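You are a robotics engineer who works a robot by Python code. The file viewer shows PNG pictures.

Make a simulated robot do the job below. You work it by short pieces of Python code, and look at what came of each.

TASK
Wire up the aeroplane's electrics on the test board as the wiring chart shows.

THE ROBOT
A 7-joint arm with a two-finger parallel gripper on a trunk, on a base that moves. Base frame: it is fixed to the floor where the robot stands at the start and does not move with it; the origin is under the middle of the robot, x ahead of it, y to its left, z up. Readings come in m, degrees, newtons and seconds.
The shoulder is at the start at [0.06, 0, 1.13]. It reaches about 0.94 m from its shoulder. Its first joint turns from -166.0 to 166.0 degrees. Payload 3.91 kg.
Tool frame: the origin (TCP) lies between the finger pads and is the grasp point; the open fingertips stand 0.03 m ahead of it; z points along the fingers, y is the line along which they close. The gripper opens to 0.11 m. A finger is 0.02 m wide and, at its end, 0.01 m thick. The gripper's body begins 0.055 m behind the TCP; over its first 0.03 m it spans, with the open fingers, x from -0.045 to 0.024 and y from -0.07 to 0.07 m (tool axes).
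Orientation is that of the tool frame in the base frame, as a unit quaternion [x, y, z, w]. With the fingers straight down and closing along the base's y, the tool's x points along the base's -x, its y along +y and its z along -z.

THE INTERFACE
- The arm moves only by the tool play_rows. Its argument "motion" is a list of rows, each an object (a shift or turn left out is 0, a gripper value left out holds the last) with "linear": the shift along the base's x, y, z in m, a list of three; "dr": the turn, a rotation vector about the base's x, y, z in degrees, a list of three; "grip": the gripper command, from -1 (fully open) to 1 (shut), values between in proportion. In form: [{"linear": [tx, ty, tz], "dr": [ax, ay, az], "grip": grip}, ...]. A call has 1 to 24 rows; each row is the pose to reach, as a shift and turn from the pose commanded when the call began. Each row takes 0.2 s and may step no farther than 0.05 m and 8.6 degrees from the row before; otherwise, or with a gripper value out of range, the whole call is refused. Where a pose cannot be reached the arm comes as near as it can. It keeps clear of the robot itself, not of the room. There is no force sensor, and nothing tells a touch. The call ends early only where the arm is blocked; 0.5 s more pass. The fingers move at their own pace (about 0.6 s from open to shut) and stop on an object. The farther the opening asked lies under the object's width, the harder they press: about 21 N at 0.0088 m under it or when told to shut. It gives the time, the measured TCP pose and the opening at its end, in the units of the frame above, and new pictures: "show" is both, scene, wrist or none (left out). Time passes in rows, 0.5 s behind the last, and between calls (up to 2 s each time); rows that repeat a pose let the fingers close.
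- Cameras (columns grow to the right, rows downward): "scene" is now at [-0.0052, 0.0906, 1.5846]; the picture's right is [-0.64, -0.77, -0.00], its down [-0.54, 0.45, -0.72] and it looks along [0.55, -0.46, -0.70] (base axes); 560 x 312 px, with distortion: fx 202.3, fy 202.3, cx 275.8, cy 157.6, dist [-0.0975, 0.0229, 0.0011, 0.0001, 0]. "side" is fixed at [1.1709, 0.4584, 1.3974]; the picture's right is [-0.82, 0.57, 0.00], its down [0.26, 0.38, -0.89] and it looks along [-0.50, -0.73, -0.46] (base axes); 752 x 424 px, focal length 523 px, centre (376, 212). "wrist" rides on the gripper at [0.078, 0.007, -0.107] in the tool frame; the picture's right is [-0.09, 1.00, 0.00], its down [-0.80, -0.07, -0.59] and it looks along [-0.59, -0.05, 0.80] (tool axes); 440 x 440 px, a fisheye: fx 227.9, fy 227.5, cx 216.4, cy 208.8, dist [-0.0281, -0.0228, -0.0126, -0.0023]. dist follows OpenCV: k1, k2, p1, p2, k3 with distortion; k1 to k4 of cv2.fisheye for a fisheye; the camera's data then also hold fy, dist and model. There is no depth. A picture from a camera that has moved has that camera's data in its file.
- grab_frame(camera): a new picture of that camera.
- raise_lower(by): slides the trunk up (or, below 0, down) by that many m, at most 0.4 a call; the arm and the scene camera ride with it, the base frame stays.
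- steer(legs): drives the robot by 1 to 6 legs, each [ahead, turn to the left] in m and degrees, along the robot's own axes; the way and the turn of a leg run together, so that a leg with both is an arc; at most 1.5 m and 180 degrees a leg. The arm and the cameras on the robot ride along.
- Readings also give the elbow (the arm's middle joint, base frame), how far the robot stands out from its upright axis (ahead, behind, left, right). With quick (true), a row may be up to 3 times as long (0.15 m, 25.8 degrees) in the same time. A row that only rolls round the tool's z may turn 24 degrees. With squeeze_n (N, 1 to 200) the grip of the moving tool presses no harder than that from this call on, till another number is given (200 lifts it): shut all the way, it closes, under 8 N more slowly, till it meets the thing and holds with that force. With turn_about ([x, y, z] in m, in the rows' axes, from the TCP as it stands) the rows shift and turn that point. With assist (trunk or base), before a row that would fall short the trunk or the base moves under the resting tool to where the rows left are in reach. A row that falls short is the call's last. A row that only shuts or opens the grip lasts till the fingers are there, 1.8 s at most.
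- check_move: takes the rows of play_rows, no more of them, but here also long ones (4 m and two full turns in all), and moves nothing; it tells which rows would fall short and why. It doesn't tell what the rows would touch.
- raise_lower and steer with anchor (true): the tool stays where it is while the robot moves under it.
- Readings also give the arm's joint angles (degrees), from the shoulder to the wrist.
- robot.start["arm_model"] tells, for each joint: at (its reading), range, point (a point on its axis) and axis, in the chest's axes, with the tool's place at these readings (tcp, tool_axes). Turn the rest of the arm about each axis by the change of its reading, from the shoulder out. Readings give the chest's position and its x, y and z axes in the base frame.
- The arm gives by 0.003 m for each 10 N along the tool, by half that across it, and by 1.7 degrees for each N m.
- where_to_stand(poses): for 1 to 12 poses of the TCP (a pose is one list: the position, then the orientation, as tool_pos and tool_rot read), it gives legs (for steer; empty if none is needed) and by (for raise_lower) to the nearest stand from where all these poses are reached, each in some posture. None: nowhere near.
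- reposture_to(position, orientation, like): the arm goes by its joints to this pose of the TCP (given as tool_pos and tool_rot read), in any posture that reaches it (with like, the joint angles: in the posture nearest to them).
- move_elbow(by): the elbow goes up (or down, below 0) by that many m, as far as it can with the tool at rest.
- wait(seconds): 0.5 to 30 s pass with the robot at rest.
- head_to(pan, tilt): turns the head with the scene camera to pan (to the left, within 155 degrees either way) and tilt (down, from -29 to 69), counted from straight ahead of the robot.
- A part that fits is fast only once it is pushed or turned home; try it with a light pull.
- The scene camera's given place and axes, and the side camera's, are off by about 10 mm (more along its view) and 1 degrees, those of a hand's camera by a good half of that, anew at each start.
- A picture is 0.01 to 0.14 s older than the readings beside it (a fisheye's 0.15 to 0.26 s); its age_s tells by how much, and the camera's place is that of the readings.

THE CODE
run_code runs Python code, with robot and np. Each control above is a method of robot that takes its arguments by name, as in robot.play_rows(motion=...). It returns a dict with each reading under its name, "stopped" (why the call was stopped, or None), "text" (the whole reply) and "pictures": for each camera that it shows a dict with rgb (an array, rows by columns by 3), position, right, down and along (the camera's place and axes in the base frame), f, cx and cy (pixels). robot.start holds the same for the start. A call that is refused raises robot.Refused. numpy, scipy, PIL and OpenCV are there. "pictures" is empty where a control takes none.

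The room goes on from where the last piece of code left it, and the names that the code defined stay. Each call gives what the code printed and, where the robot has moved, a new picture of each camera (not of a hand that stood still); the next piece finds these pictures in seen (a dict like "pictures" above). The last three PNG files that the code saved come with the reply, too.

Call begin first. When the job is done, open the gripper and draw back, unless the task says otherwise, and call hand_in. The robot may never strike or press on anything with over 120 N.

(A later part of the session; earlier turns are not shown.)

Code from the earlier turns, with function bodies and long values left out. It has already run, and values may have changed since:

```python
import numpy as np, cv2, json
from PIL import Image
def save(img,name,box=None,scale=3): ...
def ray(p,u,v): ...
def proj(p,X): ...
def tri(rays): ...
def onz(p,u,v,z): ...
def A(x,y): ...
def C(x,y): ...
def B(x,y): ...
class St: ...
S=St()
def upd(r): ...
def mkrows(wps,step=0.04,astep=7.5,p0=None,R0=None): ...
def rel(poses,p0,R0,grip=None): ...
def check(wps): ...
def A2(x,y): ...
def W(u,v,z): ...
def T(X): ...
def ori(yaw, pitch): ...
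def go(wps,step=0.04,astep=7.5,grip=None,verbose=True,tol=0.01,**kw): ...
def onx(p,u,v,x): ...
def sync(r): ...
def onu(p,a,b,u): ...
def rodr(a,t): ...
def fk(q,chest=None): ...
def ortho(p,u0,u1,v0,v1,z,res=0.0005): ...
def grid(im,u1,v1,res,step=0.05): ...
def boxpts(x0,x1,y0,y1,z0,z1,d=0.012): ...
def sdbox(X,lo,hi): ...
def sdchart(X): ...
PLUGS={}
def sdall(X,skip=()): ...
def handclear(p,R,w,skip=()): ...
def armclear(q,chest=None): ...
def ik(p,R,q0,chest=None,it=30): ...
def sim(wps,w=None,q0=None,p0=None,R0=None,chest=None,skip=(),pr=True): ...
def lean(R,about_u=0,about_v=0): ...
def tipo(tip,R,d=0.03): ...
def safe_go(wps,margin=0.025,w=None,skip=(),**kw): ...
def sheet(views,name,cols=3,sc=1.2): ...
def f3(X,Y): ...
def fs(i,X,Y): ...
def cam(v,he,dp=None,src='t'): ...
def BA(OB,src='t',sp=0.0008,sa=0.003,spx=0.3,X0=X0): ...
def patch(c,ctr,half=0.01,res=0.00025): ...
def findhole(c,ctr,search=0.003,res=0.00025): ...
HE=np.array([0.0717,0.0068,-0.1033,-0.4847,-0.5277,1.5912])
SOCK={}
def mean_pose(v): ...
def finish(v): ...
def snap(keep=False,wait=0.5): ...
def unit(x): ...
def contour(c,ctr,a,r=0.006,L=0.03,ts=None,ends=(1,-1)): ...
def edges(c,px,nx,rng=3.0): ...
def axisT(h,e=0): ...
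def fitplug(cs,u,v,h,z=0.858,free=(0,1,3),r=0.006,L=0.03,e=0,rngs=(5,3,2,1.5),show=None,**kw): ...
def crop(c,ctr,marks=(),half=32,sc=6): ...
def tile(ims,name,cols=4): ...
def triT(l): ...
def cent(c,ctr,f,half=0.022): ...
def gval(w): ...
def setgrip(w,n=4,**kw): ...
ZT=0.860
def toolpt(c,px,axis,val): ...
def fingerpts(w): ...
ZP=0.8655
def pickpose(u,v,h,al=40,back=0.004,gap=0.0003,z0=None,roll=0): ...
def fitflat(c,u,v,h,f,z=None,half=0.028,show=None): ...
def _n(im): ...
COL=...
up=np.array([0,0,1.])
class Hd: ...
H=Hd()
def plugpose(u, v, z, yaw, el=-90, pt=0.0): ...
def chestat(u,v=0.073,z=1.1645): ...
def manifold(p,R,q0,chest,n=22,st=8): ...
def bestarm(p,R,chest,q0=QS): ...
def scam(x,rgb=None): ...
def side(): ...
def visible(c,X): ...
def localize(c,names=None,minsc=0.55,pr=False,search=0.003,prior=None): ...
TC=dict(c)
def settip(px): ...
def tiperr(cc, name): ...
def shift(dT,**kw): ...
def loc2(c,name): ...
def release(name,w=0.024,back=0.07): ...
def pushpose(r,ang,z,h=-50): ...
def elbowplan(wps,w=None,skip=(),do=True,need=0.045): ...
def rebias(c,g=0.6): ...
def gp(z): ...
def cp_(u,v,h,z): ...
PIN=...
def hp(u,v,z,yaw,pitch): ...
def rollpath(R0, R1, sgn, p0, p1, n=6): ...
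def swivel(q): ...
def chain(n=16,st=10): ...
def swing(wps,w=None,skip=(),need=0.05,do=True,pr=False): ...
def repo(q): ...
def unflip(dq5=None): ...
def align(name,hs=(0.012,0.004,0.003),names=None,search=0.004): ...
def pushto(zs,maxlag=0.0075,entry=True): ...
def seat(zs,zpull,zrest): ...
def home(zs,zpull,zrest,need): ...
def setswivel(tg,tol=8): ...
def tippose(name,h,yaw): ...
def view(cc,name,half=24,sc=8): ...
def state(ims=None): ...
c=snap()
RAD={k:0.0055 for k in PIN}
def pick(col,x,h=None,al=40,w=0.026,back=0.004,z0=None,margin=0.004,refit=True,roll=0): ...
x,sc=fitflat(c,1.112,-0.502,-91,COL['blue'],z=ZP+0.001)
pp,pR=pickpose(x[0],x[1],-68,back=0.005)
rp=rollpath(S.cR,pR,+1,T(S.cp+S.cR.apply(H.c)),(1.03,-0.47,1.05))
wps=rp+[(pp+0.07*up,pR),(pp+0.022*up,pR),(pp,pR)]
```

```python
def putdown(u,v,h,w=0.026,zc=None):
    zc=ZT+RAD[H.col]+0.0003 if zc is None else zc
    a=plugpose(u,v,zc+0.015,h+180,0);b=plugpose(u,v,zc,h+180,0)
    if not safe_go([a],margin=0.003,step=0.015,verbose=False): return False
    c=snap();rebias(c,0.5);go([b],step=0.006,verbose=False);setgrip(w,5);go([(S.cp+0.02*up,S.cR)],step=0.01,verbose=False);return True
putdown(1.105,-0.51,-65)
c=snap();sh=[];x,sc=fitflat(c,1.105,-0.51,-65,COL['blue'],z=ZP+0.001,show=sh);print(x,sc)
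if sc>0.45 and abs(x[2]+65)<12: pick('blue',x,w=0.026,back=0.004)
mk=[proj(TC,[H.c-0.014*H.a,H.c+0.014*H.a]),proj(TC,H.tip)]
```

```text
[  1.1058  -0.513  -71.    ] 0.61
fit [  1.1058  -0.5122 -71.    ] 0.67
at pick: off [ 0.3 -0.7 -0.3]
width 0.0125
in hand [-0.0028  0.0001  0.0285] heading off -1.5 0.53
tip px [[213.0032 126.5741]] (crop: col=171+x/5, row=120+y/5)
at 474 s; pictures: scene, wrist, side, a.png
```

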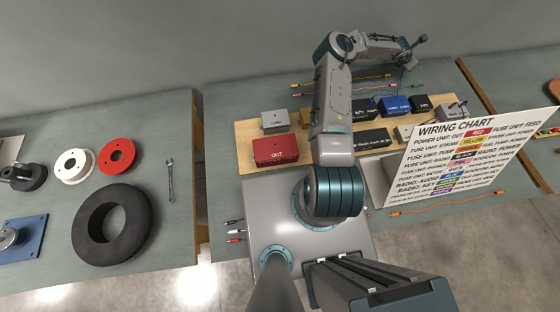

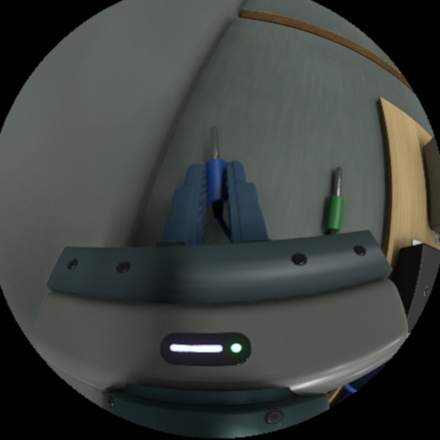

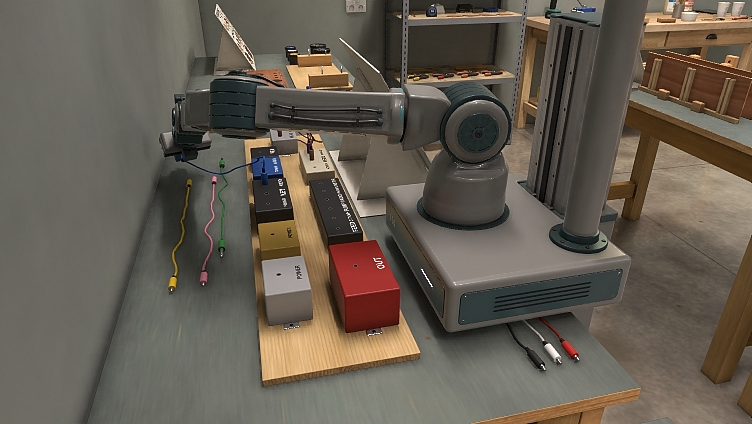

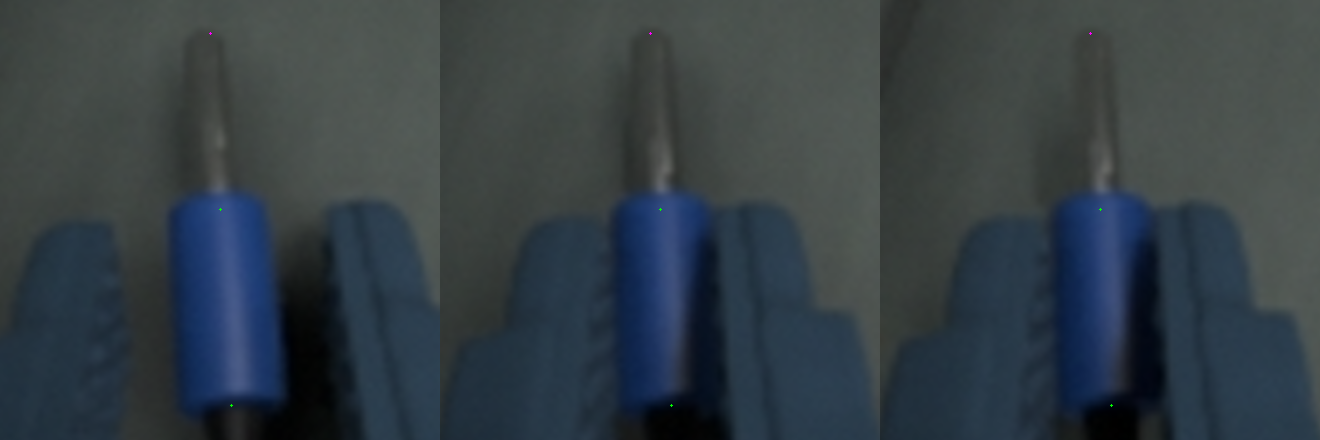

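```python
settip((213.6,126.6))
sk=SOCK['I_AUD']
a0=hp(1.05,-0.48,1.0,115,-45);a1=hp(1.01,-0.43,1.14,118,-42)
rp=rollpath(a1[1],ori(-55,40),-1,(1.01,-0.43,1.14),(1.0,-0.40,1.18))
w2=[plugpose(1.01,-0.38,1.05,-50),tippose('I_AUD',0.025,-47)];fin=[tippose('I_AUD',-0.033,-47)]
sim([a0,a1]+rp);sim([a0,a1]+rp+w2+fin)
if safe_go([a0,a1]+rp[:3],step=0.02,astep=6,margin=0.015):
    setswivel(65)
    if safe_go(rp[3:],step=0.02,astep=6,margin=0.02):
        b=swing(w2+fin,need=0.045);sim(w2+fin)
```

```text
tip [0.0251 0.0007 0.0618] along 0.04343163439658803
sim: ikerr 0.0002 q [  5.  27. -54.  97.  38.  29. -21.] {'finger': (0.0499, 'wall'), 'body': (0.0306, 'wall'), 'cam': (0.0628, 'wall'), 'wrist': (0.0606, 'wall'), 'arm': (0.0687, 'wall')}
sim: ikerr 0.0002 q [ 86.  41.  37. 125.  31. -23. -51.] {'finger': (0.0009, 'intercom'), 'body': (0.0306, 'wall'), 'cam': (0.0529, 'fuse'), 'wrist': (0.0463, 'chart'), 'arm': (0.01, 'chart')}
at T [ 0.9966 -0.3968  1.182 ] err mm [-0.9  0.6  0.7] 0.49 w 0.0125 q [ -1.9  42.2 -72.4  96.   64.4  37.   56. ]
swivel 59 [ -5.   52.7 -84.8  96.1  77.9  47.4  50.6]
at T [ 0.9882 -0.3844  1.2007] err mm [ 0.2 -1.   0.7] 0.25 w 0.0125 q [ -4.9  40.8 -76.6  97.6  65.5  40.9 -38.2]
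elbow ok (0.0544, 'chart') [  10.   52.  -55.  125.  129.   43. -112.]
sim: ikerr 0.0 q [  10.   52.  -55.  125.  129.   43. -112.] {'finger': (0.0009, 'intercom'), 'body': (0.0454, 'plug R_AUD'), 'cam': (0.0529, 'fuse'), 'wrist': (0.0463, 'chart'), 'arm': (0.0544, 'chart')}
at 487 s; pictures: scene, wrist, side
```

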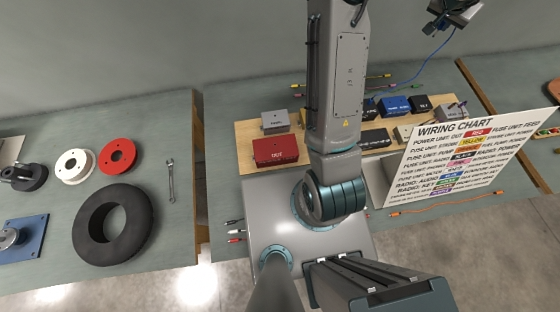

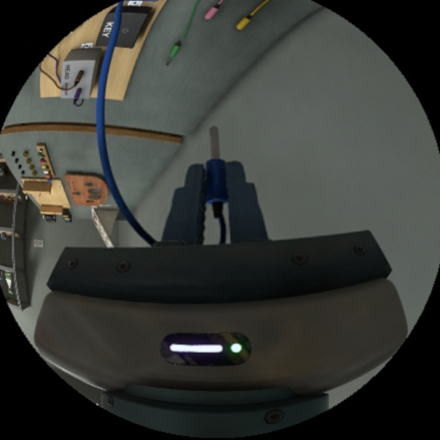

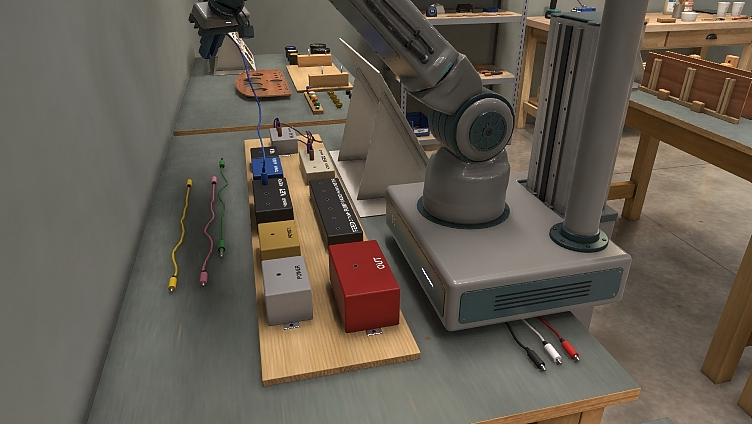

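```python
wps=[plugpose(1.02,-0.36,1.10,-75,-75),plugpose(1.03,-0.35,1.02,-85,-65)]
if safe_go(wps,step=0.012,astep=4,margin=0.015):
    c=snap();sc_=side();save(sc_['rgb'],'b.png',(150,70,330,230),4)
```

```text
at T [ 1.0288 -0.3392  1.048 ] err mm [-0.   0.7  1.2] 0.17 w 0.0125 q [ -0.6  63.2 -74.3  84.6  59.   63.8   8.6]
at 491 s; pictures: scene, wrist, side, b.png
```

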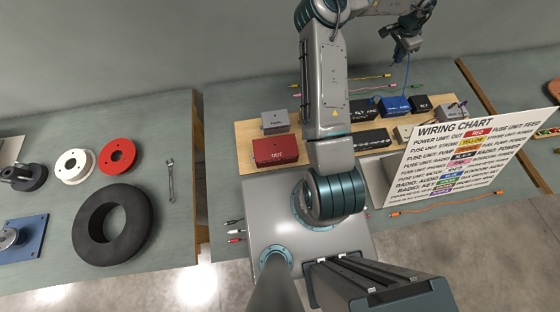

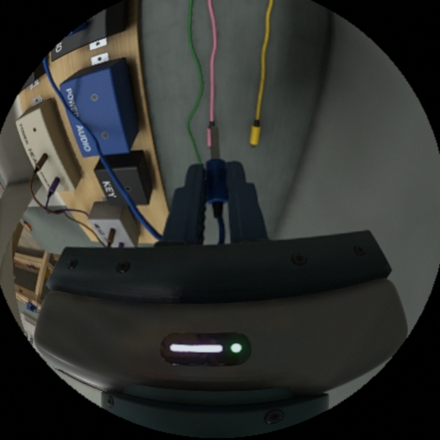

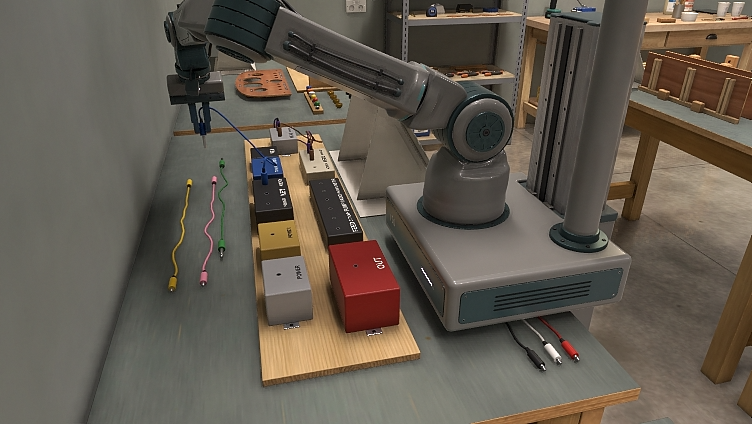

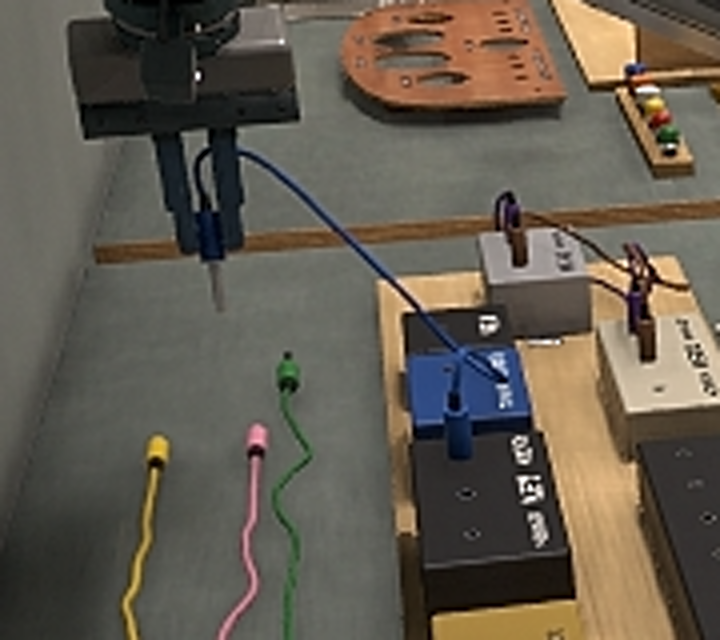

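```python
wps=[plugpose(1.01,-0.36,1.08,-120,-55),plugpose(1.0,-0.37,1.10,-170,-45),plugpose(1.0,-0.37,1.10,-200,-40)]
sim(wps)
if safe_go(wps,step=0.015,astep=5,margin=0.015):
    c=snap();sc_=side();save(sc_['rgb'],'b.png',(150,50,330,210),4)
```

```text
sim: ikerr 0.0 q [  9.  63. -85.  77.  72.  87. 115.] {'finger': (0.1153, 'wall'), 'body': (0.0789, 'wall'), 'cam': (0.0544, 'wall'), 'wrist': (0.0692, 'wall'), 'arm': (0.0772, 'wall')}
at T [ 0.9987 -0.3696  1.1281] err mm [ 0.6 -0.6 -0.5] 0.37 w 0.0125 q [  8.4  63.4 -85.7  77.4  72.   87.4 114.8]
at 497 s; pictures: scene, wrist, side, b.png
```

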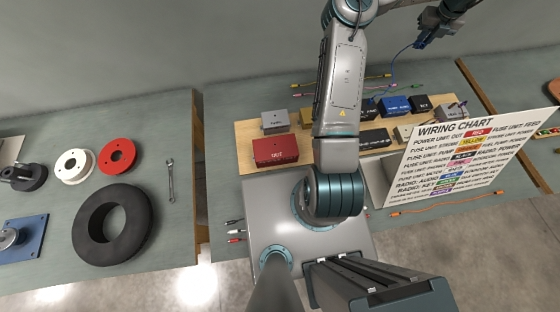

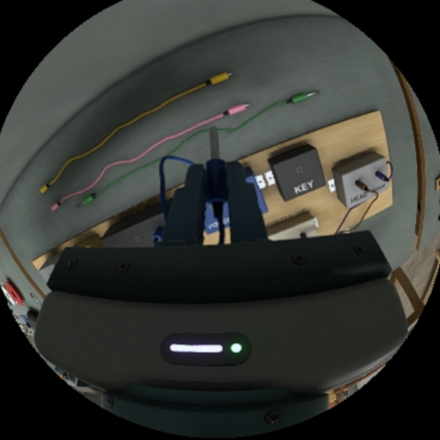

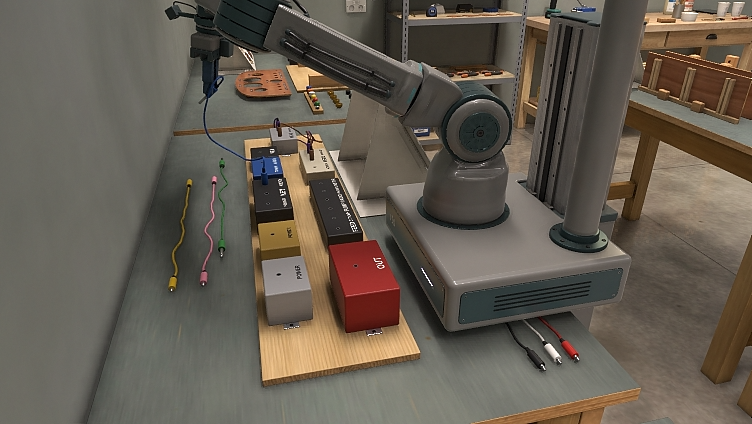

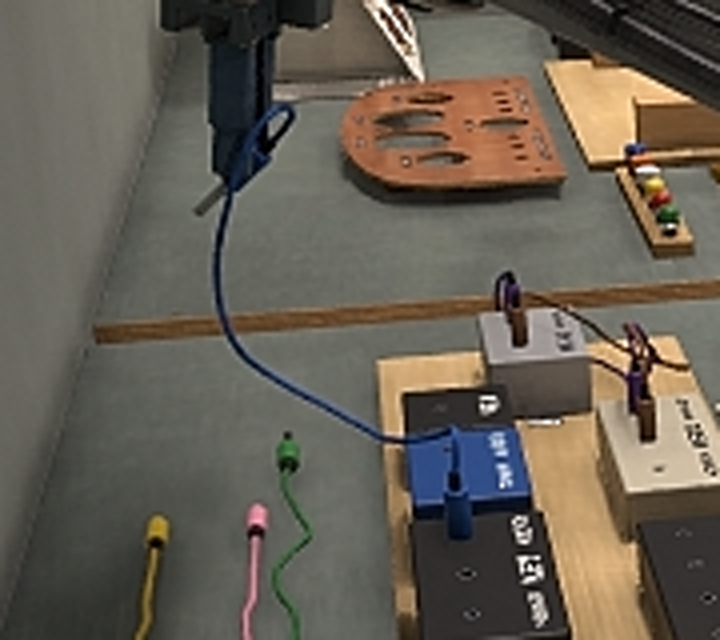

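```python
w2=[plugpose(0.96,-0.37,1.05,-185,-70),tippose('I_AUD',0.025,-175)];fin=[tippose('I_AUD',-0.033,-175)]
b=swing(w2+fin,need=0.035);sim(w2+fin)
if safe_go(w2,step=0.012,astep=4,margin=0.015):
    c=snap();sc_=side();save(sc_['rgb'],'b.png',(150,70,330,210),4);cc=localize(c,pr=True);print(tiperr(cc,'I_AUD'))
    tile([crop(cc,np.array([214,135]),[proj(cc,W(*sk)),proj(TC,[H.tip,H.c+0.014*H.a,H.c-0.014*H.a])],half=72,sc=4)],'a.png')
```

```text
elbow ok (0.0454, 'wall') [  9.  89. -84.  68.  47.  92. 100.]
sim: ikerr 0.0 q [  9.  89. -84.  68.  47.  92. 100.] {'finger': (0.0009, 'intercom'), 'body': (0.0719, 'intercom'), 'cam': (0.0443, 'wall'), 'wrist': (0.0374, 'wall'), 'arm': (0.0454, 'wall')}
at T [ 0.9259 -0.3648  1.0107] err mm [-0.4 -0.3  0.2] 0.31 w 0.0125 q [  9.4  84.1 -86.3  67.   43.3  95.1  97.7]
loc [('I_POW', 0.93), ('I_AUD', 0.96), ('T_KEY', 0.92)] d mm [ 0.04  0.85 -0.27] res px 0.09
[-0.      0.0013  0.025 ]
at 502 s; pictures: scene, wrist, side, b.png, a.png
```

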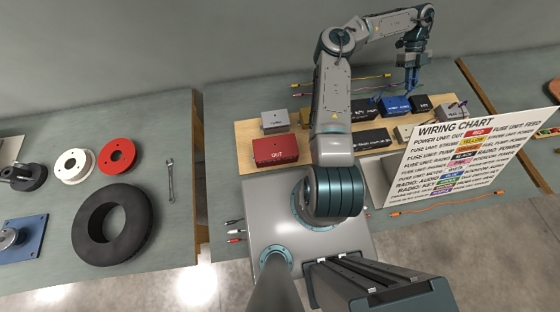

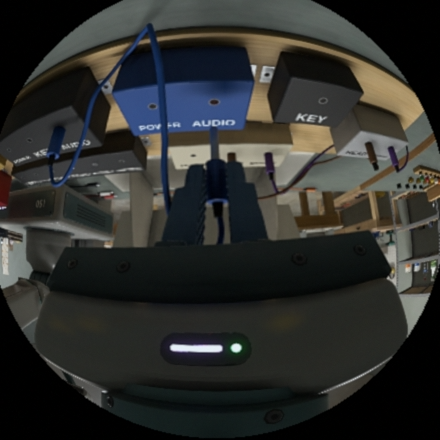

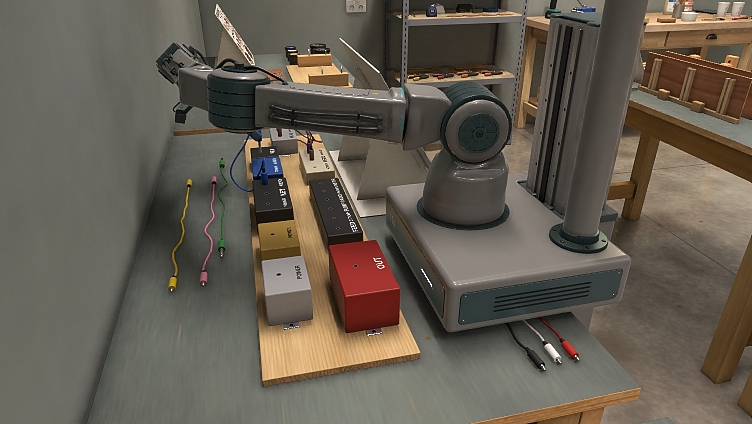

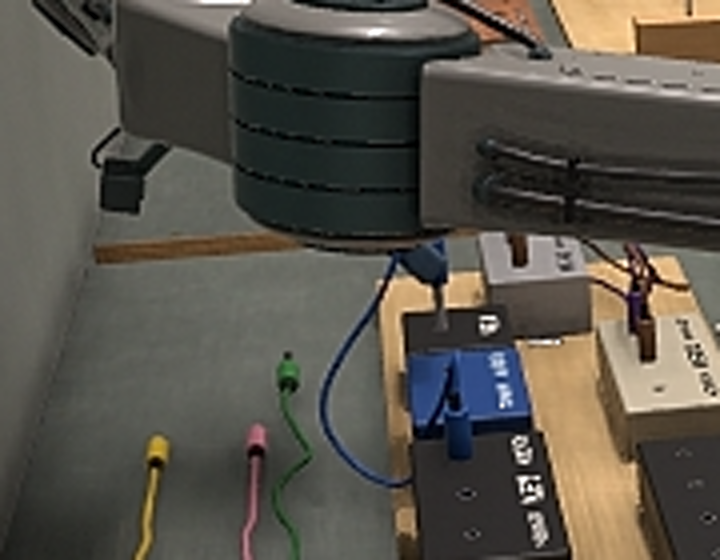

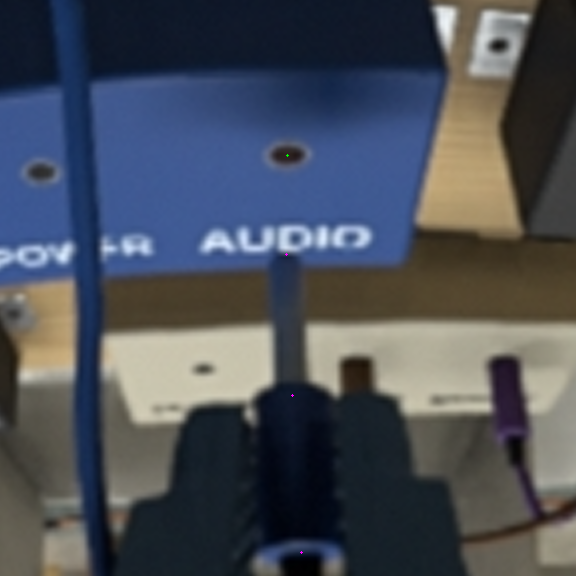

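```python
e=align('I_AUD',hs=(0.010,0.004,0.003))
if np.hypot(e[0],e[1])<0.0009: e,cm=pushto([0.0,-0.003,-0.006,-0.011,-0.017],maxlag=0.004)
```

```text
loc [('I_POW', 0.93), ('I_AUD', 0.96), ('T_KEY', 0.93)] d mm [ 0.13  0.86 -0.28] res px 0.09
  err mm [ 0.09  1.27 25.12] True
loc [('R_KEY', 0.87), ('I_POW', 0.95), ('I_AUD', 0.92), ('T_KEY', 0.88)] d mm [-1.09  1.2  -0.36] res px 0.22
  err mm [ 0.46  0.46 10.16] True
loc [('I_POW', 0.95), ('I_AUD', 0.86), ('T_KEY', 0.84)] d mm [0.35 1.5  0.47] res px 0.24
  err mm [-0.7  -0.86  4.18] True
loc [('I_POW', 0.95), ('T_KEY', 0.84)] d mm [0.07 1.16 0.32] res px 0.08
  final err mm [0.56 0.07 3.06] False axis [-0.0029  0.003  -1.    ]
  cmd [0. 0. 0.] true [-0.3  0.   0.4] lag 0.4 w 0.0125 n 2
  cmd [ 0.  0. -3.] true [-0.2 -0.5 -2.4] lag 0.6 w 0.0125 n 2
  cmd [ 0.  0. -6.] true [-1.  -0.1 -6.8] lag -0.8 w 0.0125 n 2
  cmd [  0.   0. -11.] true [ -1.2  -0.2 -11.1] lag -0.1 w 0.0125 n 2
  cmd [  0.   0. -17.] true [ -1.3  -0.3 -16.8] lag 0.2 w 0.0125 n 2
at 512 s; pictures: scene, wrist, side, a.png, b.png
```

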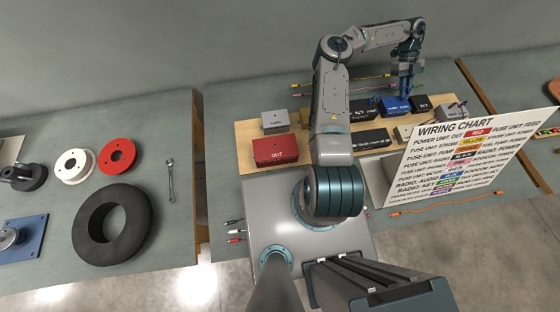

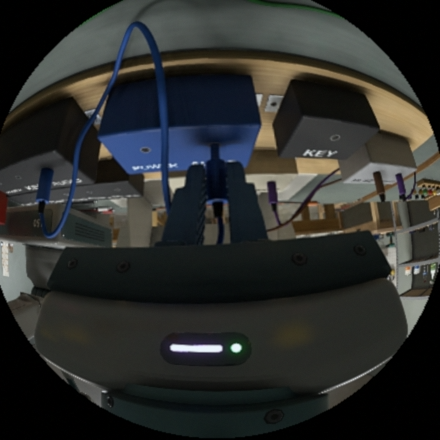

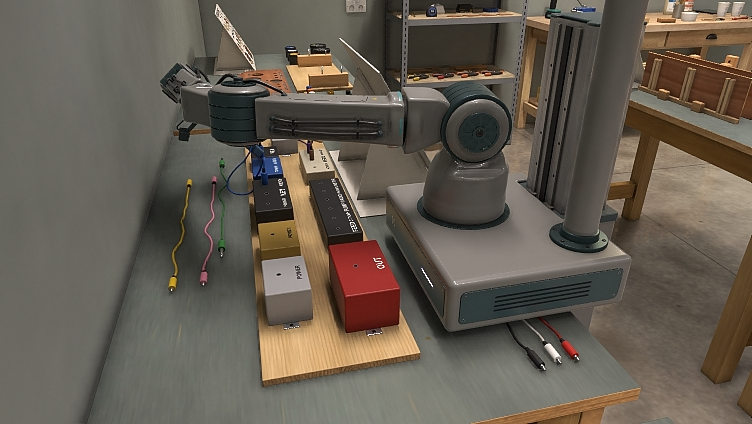

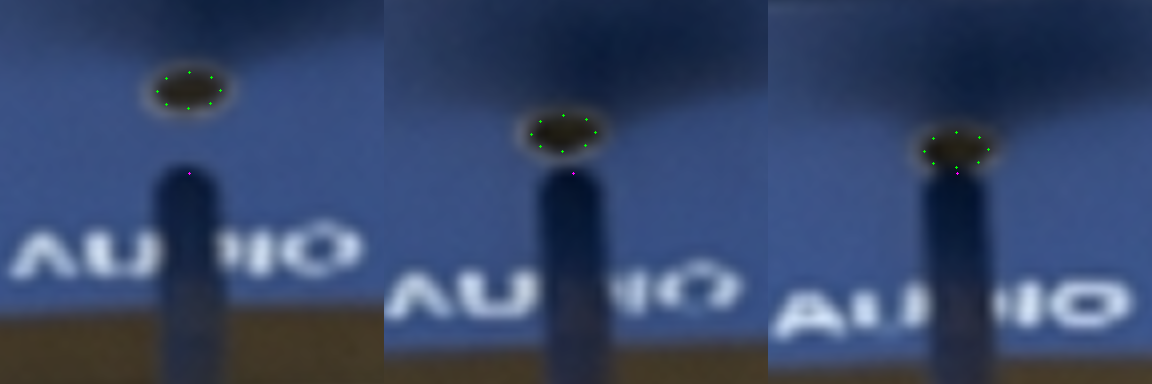

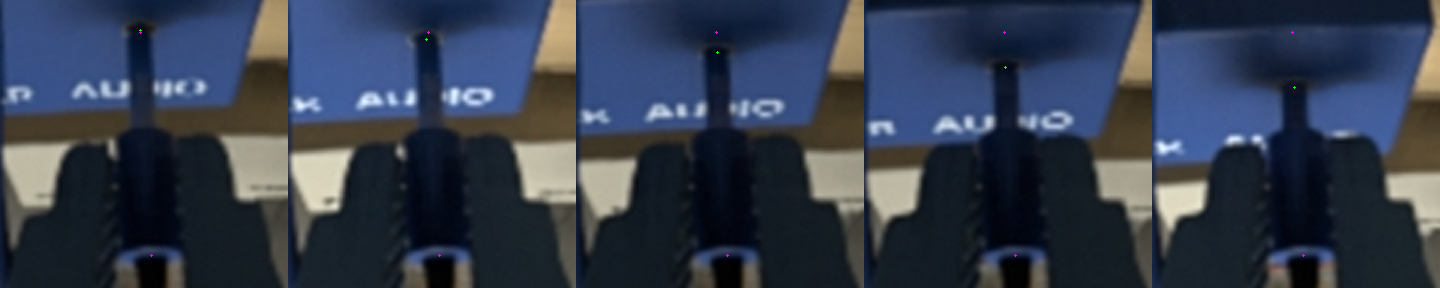

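```python
H.ref_cp=H.ref_cp+W(-0.001,-0.0002,0)
ok=home([-0.023,-0.028,-0.032,-0.035,-0.0365],-0.0275,-0.030,-0.0285)
```

```text
cmd [  0.   0. -23.] true [ -1.2  -0.2 -19.8] lag 3.2 w 0.0125 n 2
  cmd [  0.   0. -28.] true [ -1.1  -0.3 -25. ] lag 3.0 w 0.0125 n 2
  cmd [  0.   0. -32.] true [ -1.4  -0.4 -28.7] lag 3.3 w 0.0125 n 2
  cmd [  0.   0. -35.] true [ -1.5  -0.4 -30.8] lag 4.2 w 0.0125 n 2
  cmd [  0.    0.  -36.5] true [ -1.7  -0.5 -30.9] lag 5.6 w 0.0125 n 2
  cmd [  0.    0.  -27.5] true [ -1.1  -0.3 -30.8] lag -3.3 w 0.0125 n 2
  cmd [  0.   0. -30.] true [ -1.2  -0.3 -30.7] lag -0.7 w 0.0125 n 2
at 520 s; pictures: scene, wrist, side, b1.png
```

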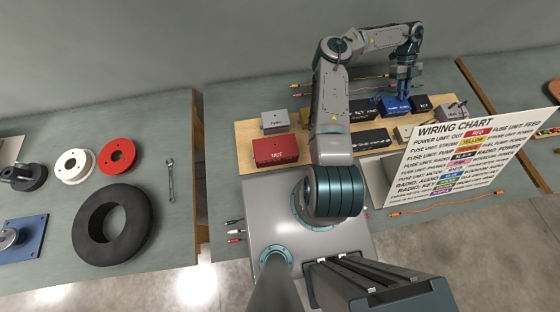

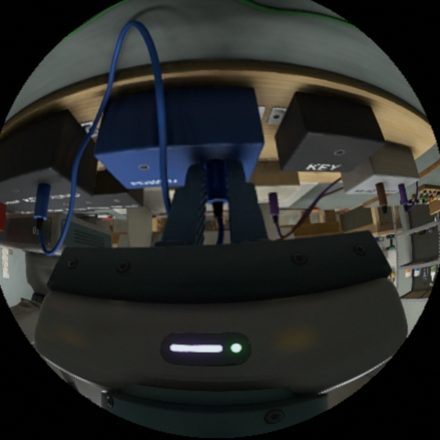

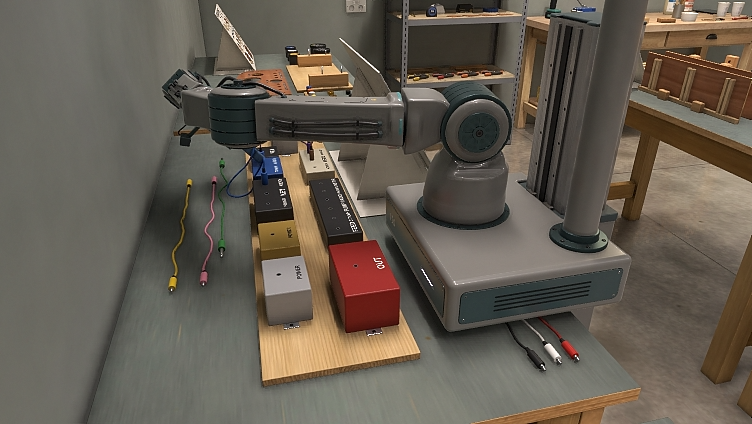

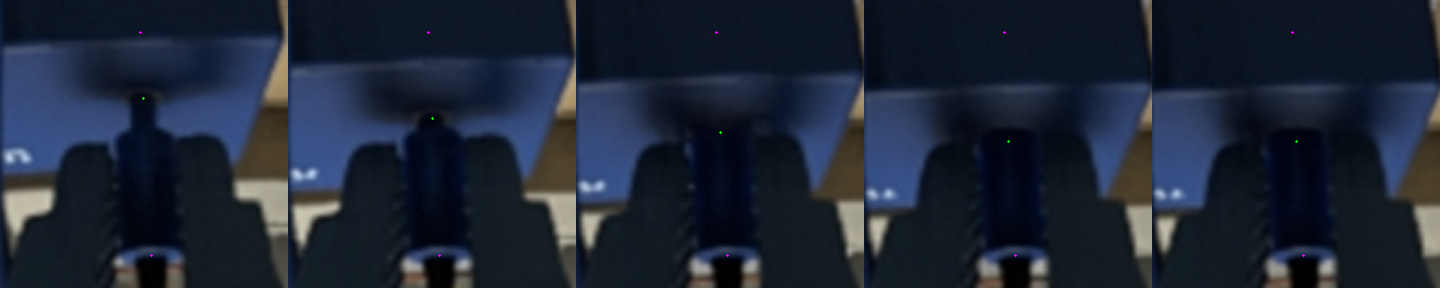

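```python
setgrip(0.026,4);PLUGS['I_AUD']=SOCK['I_AUD'].copy()
tp0=T(S.cp+S.cR.apply([0,0,0.03]))
def tp(u,v,z,yaw,pitch): R=ori(yaw,pitch);return tipo((u,v,z),R),R
wps=[tp(tp0[0]+0.013,tp0[1],tp0[2]+0.016,-175,38),tp(tp0[0]+0.035,tp0[1],tp0[2]+0.045,-175,25),tp(tp0[0]+0.055,tp0[1],tp0[2]+0.10,-175,15),tp(0.97,-0.36,1.10,-160,10)]
sim(wps,skip=('I_AUD',))
if safe_go(wps,step=0.012,astep=4,margin=0.012,skip=('I_AUD',)):
    c=snap();sc_=side();save(c['rgb'],'a.png',(0,0,440,250),3)
```

```text
sim: ikerr 0.0 q [  8.  64. -84.  71.  54.  92.  81.] {'finger': (0.0196, 'intercom'), 'body': (0.0947, 'intercom'), 'cam': (0.0544, 'wall'), 'wrist': (0.0321, 'wall'), 'arm': (0.0402, 'wall')}
at T [ 0.9761 -0.357   1.1283] err mm [ 1.2  1.2 -1.2] 0.31 w 0.0259 q [  8.2  64.9 -85.   70.7  54.9  92.3  81.2]
at 526 s; pictures: scene, wrist, side, a.png
```

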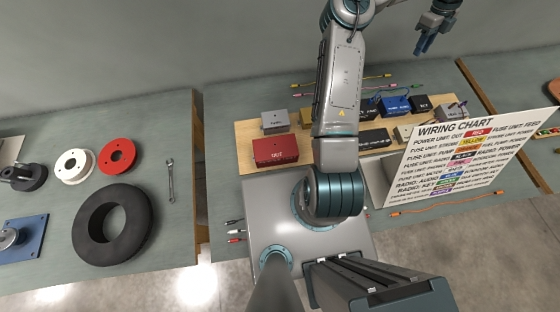

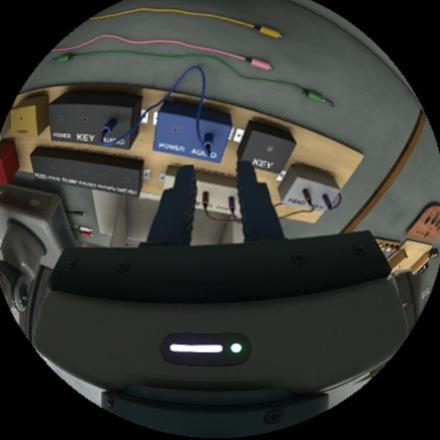

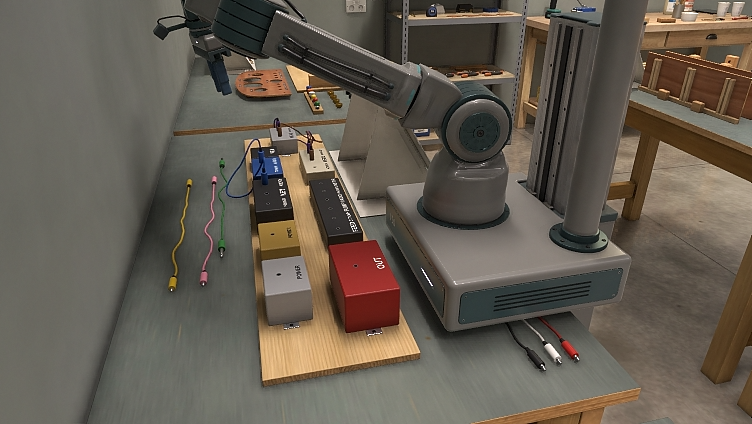

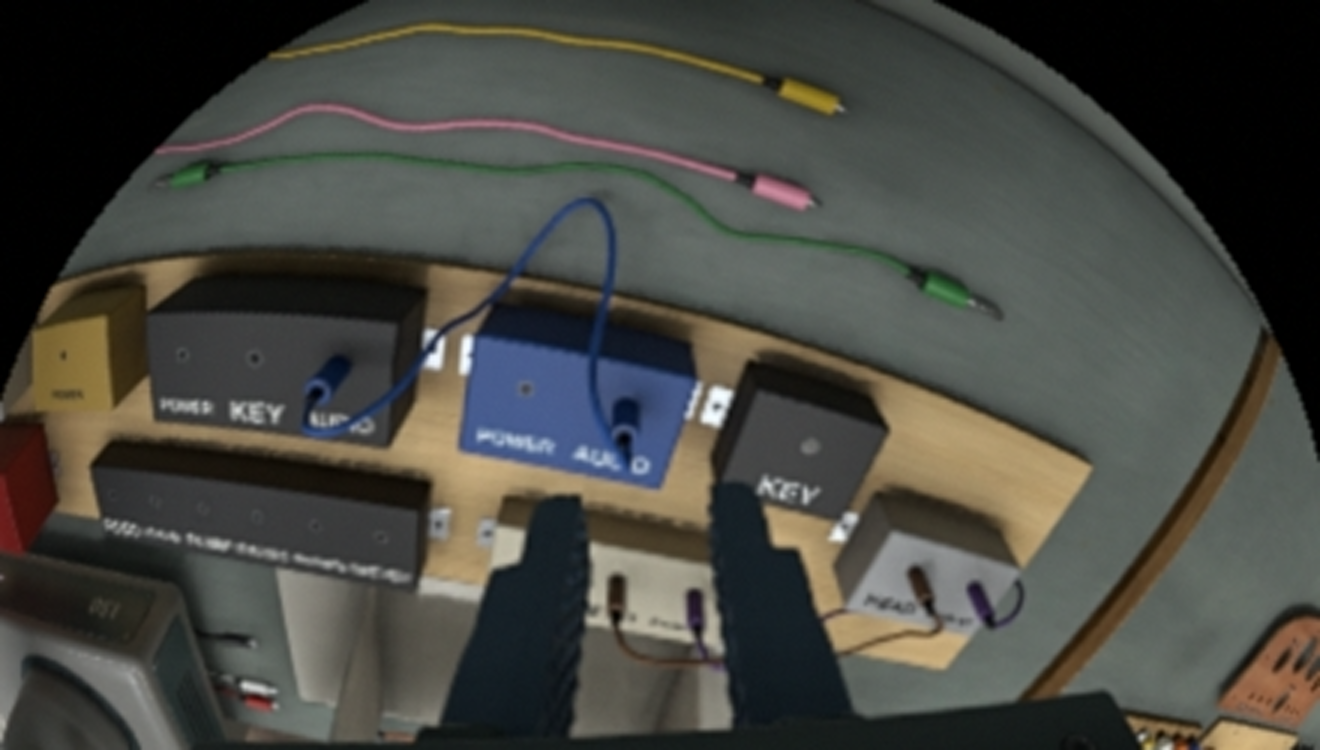

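```python
def drive_to(u,corr=True):
    ch=T(np.array(S.r['chest position']));ax=T(np.array(S.r['chest axes'][0]));hd=np.degrees(np.arctan2(ax[1],ax[0]))
    r=robot.steer(legs=[[float(u-ch[0]),0]]);sync(r);ch=T(np.array(r['chest position']));ax=T(np.array(r['chest axes'][0]))
    print('base',r['stopped'],ch,'heading',round(np.degrees(np.arctan2(ax[1],ax[0])),2))
wps=[(W(0.98,-0.2,1.18),ori(-120,0)),(W(0.95,0.15,1.15),ori(-90,-10))]
sim(wps)
if safe_go(wps,step=0.035):
    drive_to(0.17)
    pp,pR=pickpose(0.532,0.349,90);wps=[(pp+0.07*up,pR),(pp,pR)];b=swing(wps,w=0.022,need=0.04);sim(wps,w=0.022)
    print(check(wps))
```

```text
sim: ikerr 0.0 q [ -75.   46. -100.  118.   54.   84.   47.] {'finger': (0.1516, 'plug I_AUD'), 'body': (0.1213, 'wall'), 'cam': (0.062, 'wall'), 'wrist': (0.0911, 'wall'), 'arm': (0.0991, 'wall')}
at T [0.9504 0.1494 1.1501] err mm [ 0.4 -0.6  0.1] 0.13 w 0.0259 q [-75.3  45.3 -99.4 118.1  53.5  83.3  47.5]
base None [0.1735 0.0722 1.1333] heading 0.08
elbow ok (0.0991, 'table') [-62.  62. -47. 138. 117.  89.  13.]
sim: ikerr 0.0 q [-62.  62. -47. 138. 117.  89.  13.] {'finger': (0.0003, 'table'), 'body': (0.0281, 'table'), 'cam': (0.1423, 'table'), 'wrist': (0.0626, 'table'), 'arm': (0.0991, 'table')}
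every row is in reach
at 532 s; pictures: scene, wrist, side
```

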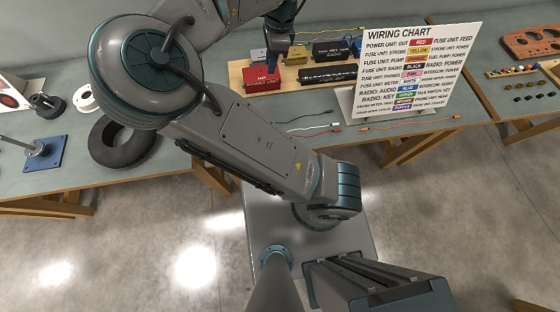

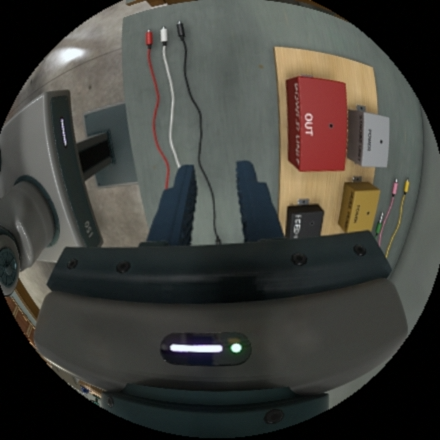

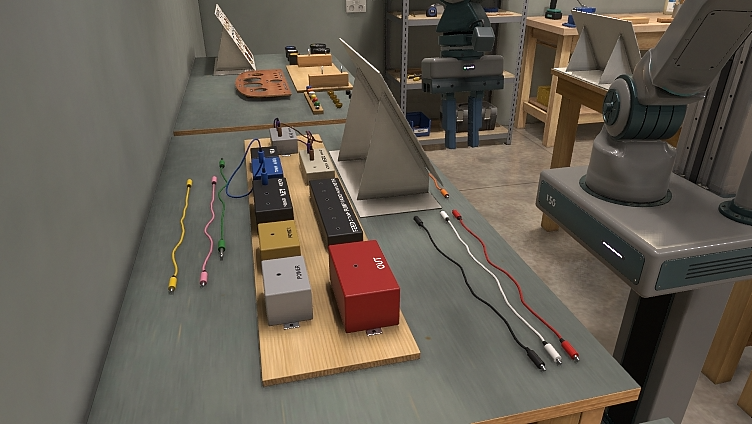

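```python
print(S.r['text'])
tr=S.r['trunk travel left (down, up)'][1]
r=robot.raise_lower(by=float(tr));sync(r);print(r['chest position'],r['trunk travel left (down, up)'],T(S.p))
_upd0=upd
S.zmin=1.15
def upd(r):
    _upd0(r)
    if 'chest position' in r and r['chest position'][2]<S.zmin: print('!!! trunk sank',r['chest position'][2])
    return r
```

```text
time: 531.8
tool_pos: [0.6262, -0.0829, 1.1499]
tool_rot: [0.821, 0.564, 0.073, -0.048]
width: 0.0259
joint angles: [-75.1, 45.2, -99.4, 118.1, 53.6, 83.4, 47.4]
elbow: [0.4295, 0.1793, 1.4029]
trunk travel left (down, up): [-0.579, 0.031]
robot x, y, heading: [0.1878, 0.0054, -20.8]
stands out: [0.499, 0.259, 0.331, 0.258]
chest position: [0.1878, 0.0052, 1.1333]
chest axes: [[0.9341, -0.357, -0.0003], [0.357, 0.9341, -0.0002], [0.0004, 0.0, 1.0]]
head pan, tilt: [-10.0, 68.7]
[0.1868, 0.0074, 1.1639] [-0.61, 0.0] [0.6144 0.1466 1.1806]
at 533 s; pictures: scene, wrist, side
```

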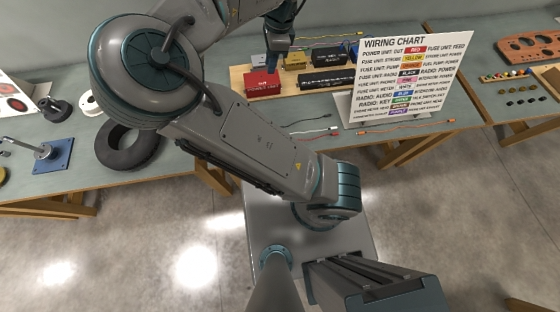

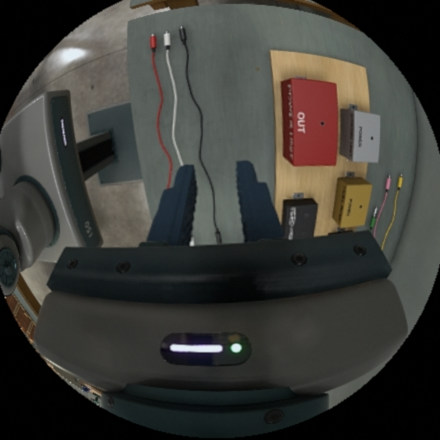

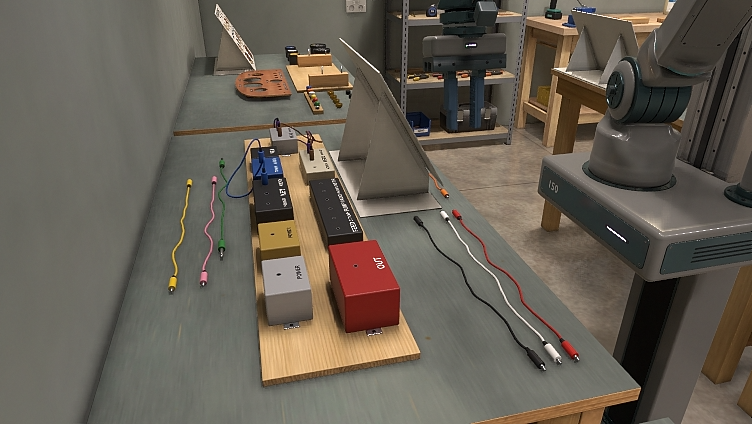

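```python
S.zmin=1.145
def topup(thr=0.006):
    tr=S.r['trunk travel left (down, up)'][1]
    if tr>thr:
        r=upd(robot.raise_lower(by=float(tr),anchor=True));print('trunk topped up',tr,r['stopped'],np.round(T(S.p-S.cp)*1000,1))
setgrip(0.021)
pp,pR=pickpose(0.532,0.349,90)
if safe_go([(pp+0.07*up,pR)],step=0.03):
    c=snap();rebias(c);x,sc=fitflat(c,0.532,0.349,90,COL['white']);print(x,sc)
    pick('white',x,w=0.021)
```

```text
at T [0.5316 0.3295 0.9556] err mm [-0.4  1.1 -1.6] 0.22 w 0.0207 q [-64.4  55.9 -50.8 139.5 112.6  87.1  16.2]
[ 0.5338  0.3495 90.    ] 0.74
fit [ 0.5333  0.3512 90.    ] 0.78
at pick: off [ 0.1  0.2 -0.6]
width 0.0106
in hand [-0.0031 -0.0001  0.0294] heading off 0.0 0.75
tip px [[214.5098 152.061 ]] (crop: col=171+x/5, row=120+y/5)
at 545 s; pictures: scene, wrist, side, a.png
```

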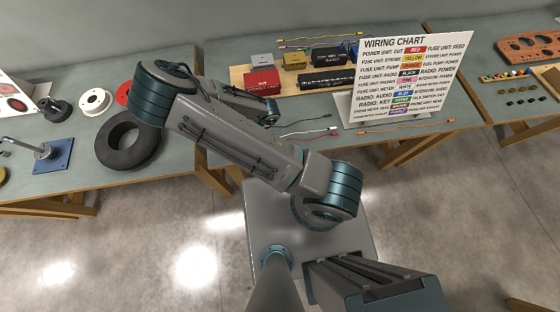

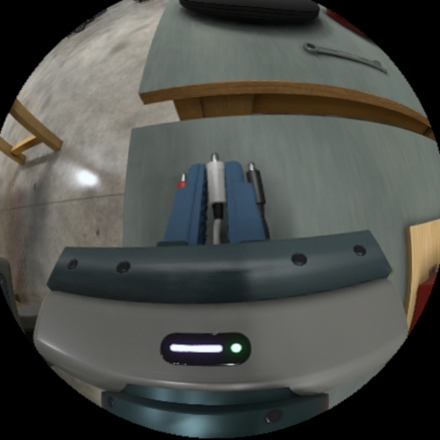

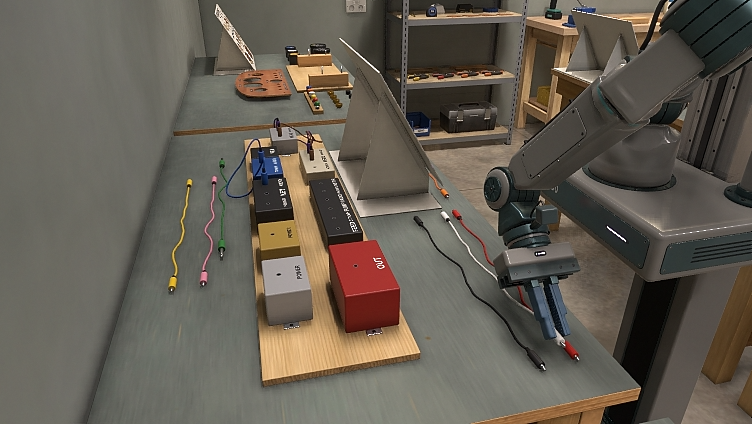

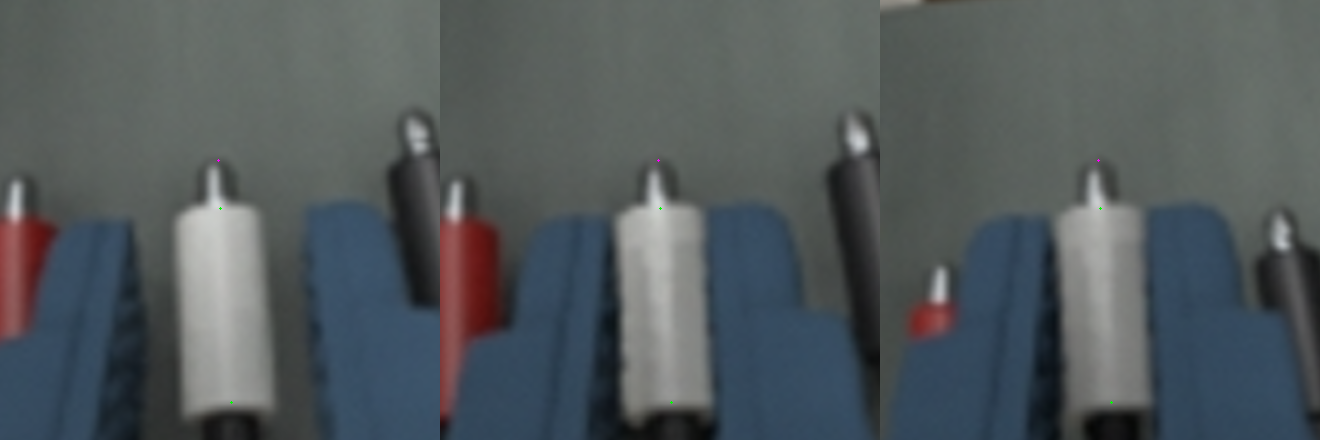

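```python
settip((214.4,152.0))
wps=[plugpose(0.55,0.32,0.98,-90,-15),plugpose(0.58,0.22,1.08,-85,-60),plugpose(0.62,0.12,1.22,-75,-75),plugpose(0.66,0.08,1.37,-70,-75)]
sim(wps)
if safe_go(wps,step=0.018,astep=5,margin=0.02):
    topup();drive_to(0.40);drive_to(0.505);c=snap(wait=2)
```

```text
tip [0.0107 0.0002 0.046 ] along 0.021555856694811606
sim: ikerr 0.0 q [ -79.   40. -109.   88.   21.   86.   44.] {'finger': (0.0514, 'table'), 'body': (0.0849, 'table'), 'cam': (0.1963, 'table'), 'wrist': (0.1208, 'table'), 'arm': (0.1612, 'table')}
at T [0.6545 0.0944 1.3941] err mm [ 0.   0.2 -1.3] 0.19 w 0.0106 q [ -78.1   39.9 -109.2   87.2   21.2   86.4   43.5]
base None [0.4006 0.0735 1.1647] heading 0.13
base None [0.5078 0.0749 1.1656] heading 0.15
at 558 s; pictures: scene, wrist, side
```

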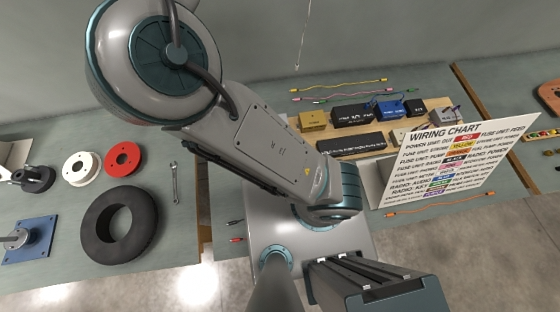

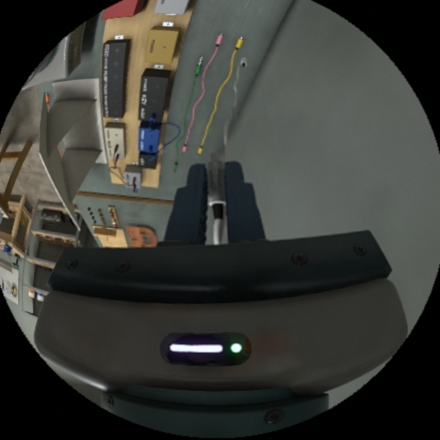

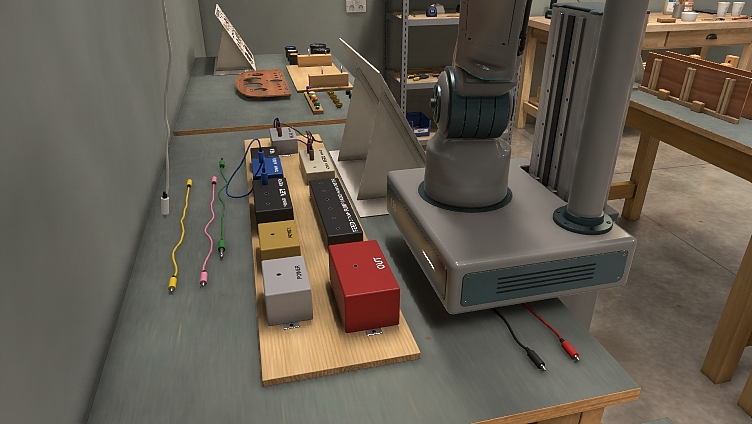

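```python
wps=[plugpose(1.03,-0.1,1.37,-72,-82),plugpose(1.04,-0.35,1.35,-72,-92),plugpose(1.04,-0.52,1.29,-72,-97)]
sim(wps)
if safe_go(wps,step=0.015,astep=4,margin=0.02):
    c=snap(wait=4);sc_=side();r=robot.grab_frame(camera='scene');scn=r['pictures']['scene']
    save(sc_['rgb'],'b.png',(170,100,250,180),5);save(scn['rgb'],'a.png',(390,30,470,110),5)
```

```text
sim: ikerr 0.0 q [ 17.  46. -62.  63.  36.  44.   5.] {'finger': (0.107, 'wall'), 'body': (0.0822, 'wall'), 'cam': (0.1374, 'wall'), 'wrist': (0.1045, 'wall'), 'arm': (0.1125, 'wall')}
at T [ 1.0348 -0.4967  1.308 ] err mm [2.4 0.9 0.2] 0.3 w 0.0106 q [ 16.6  46.6 -61.9  62.4  35.4  44.3   6.2]
at 575 s; pictures: scene, wrist, side, b.png, a.png
```

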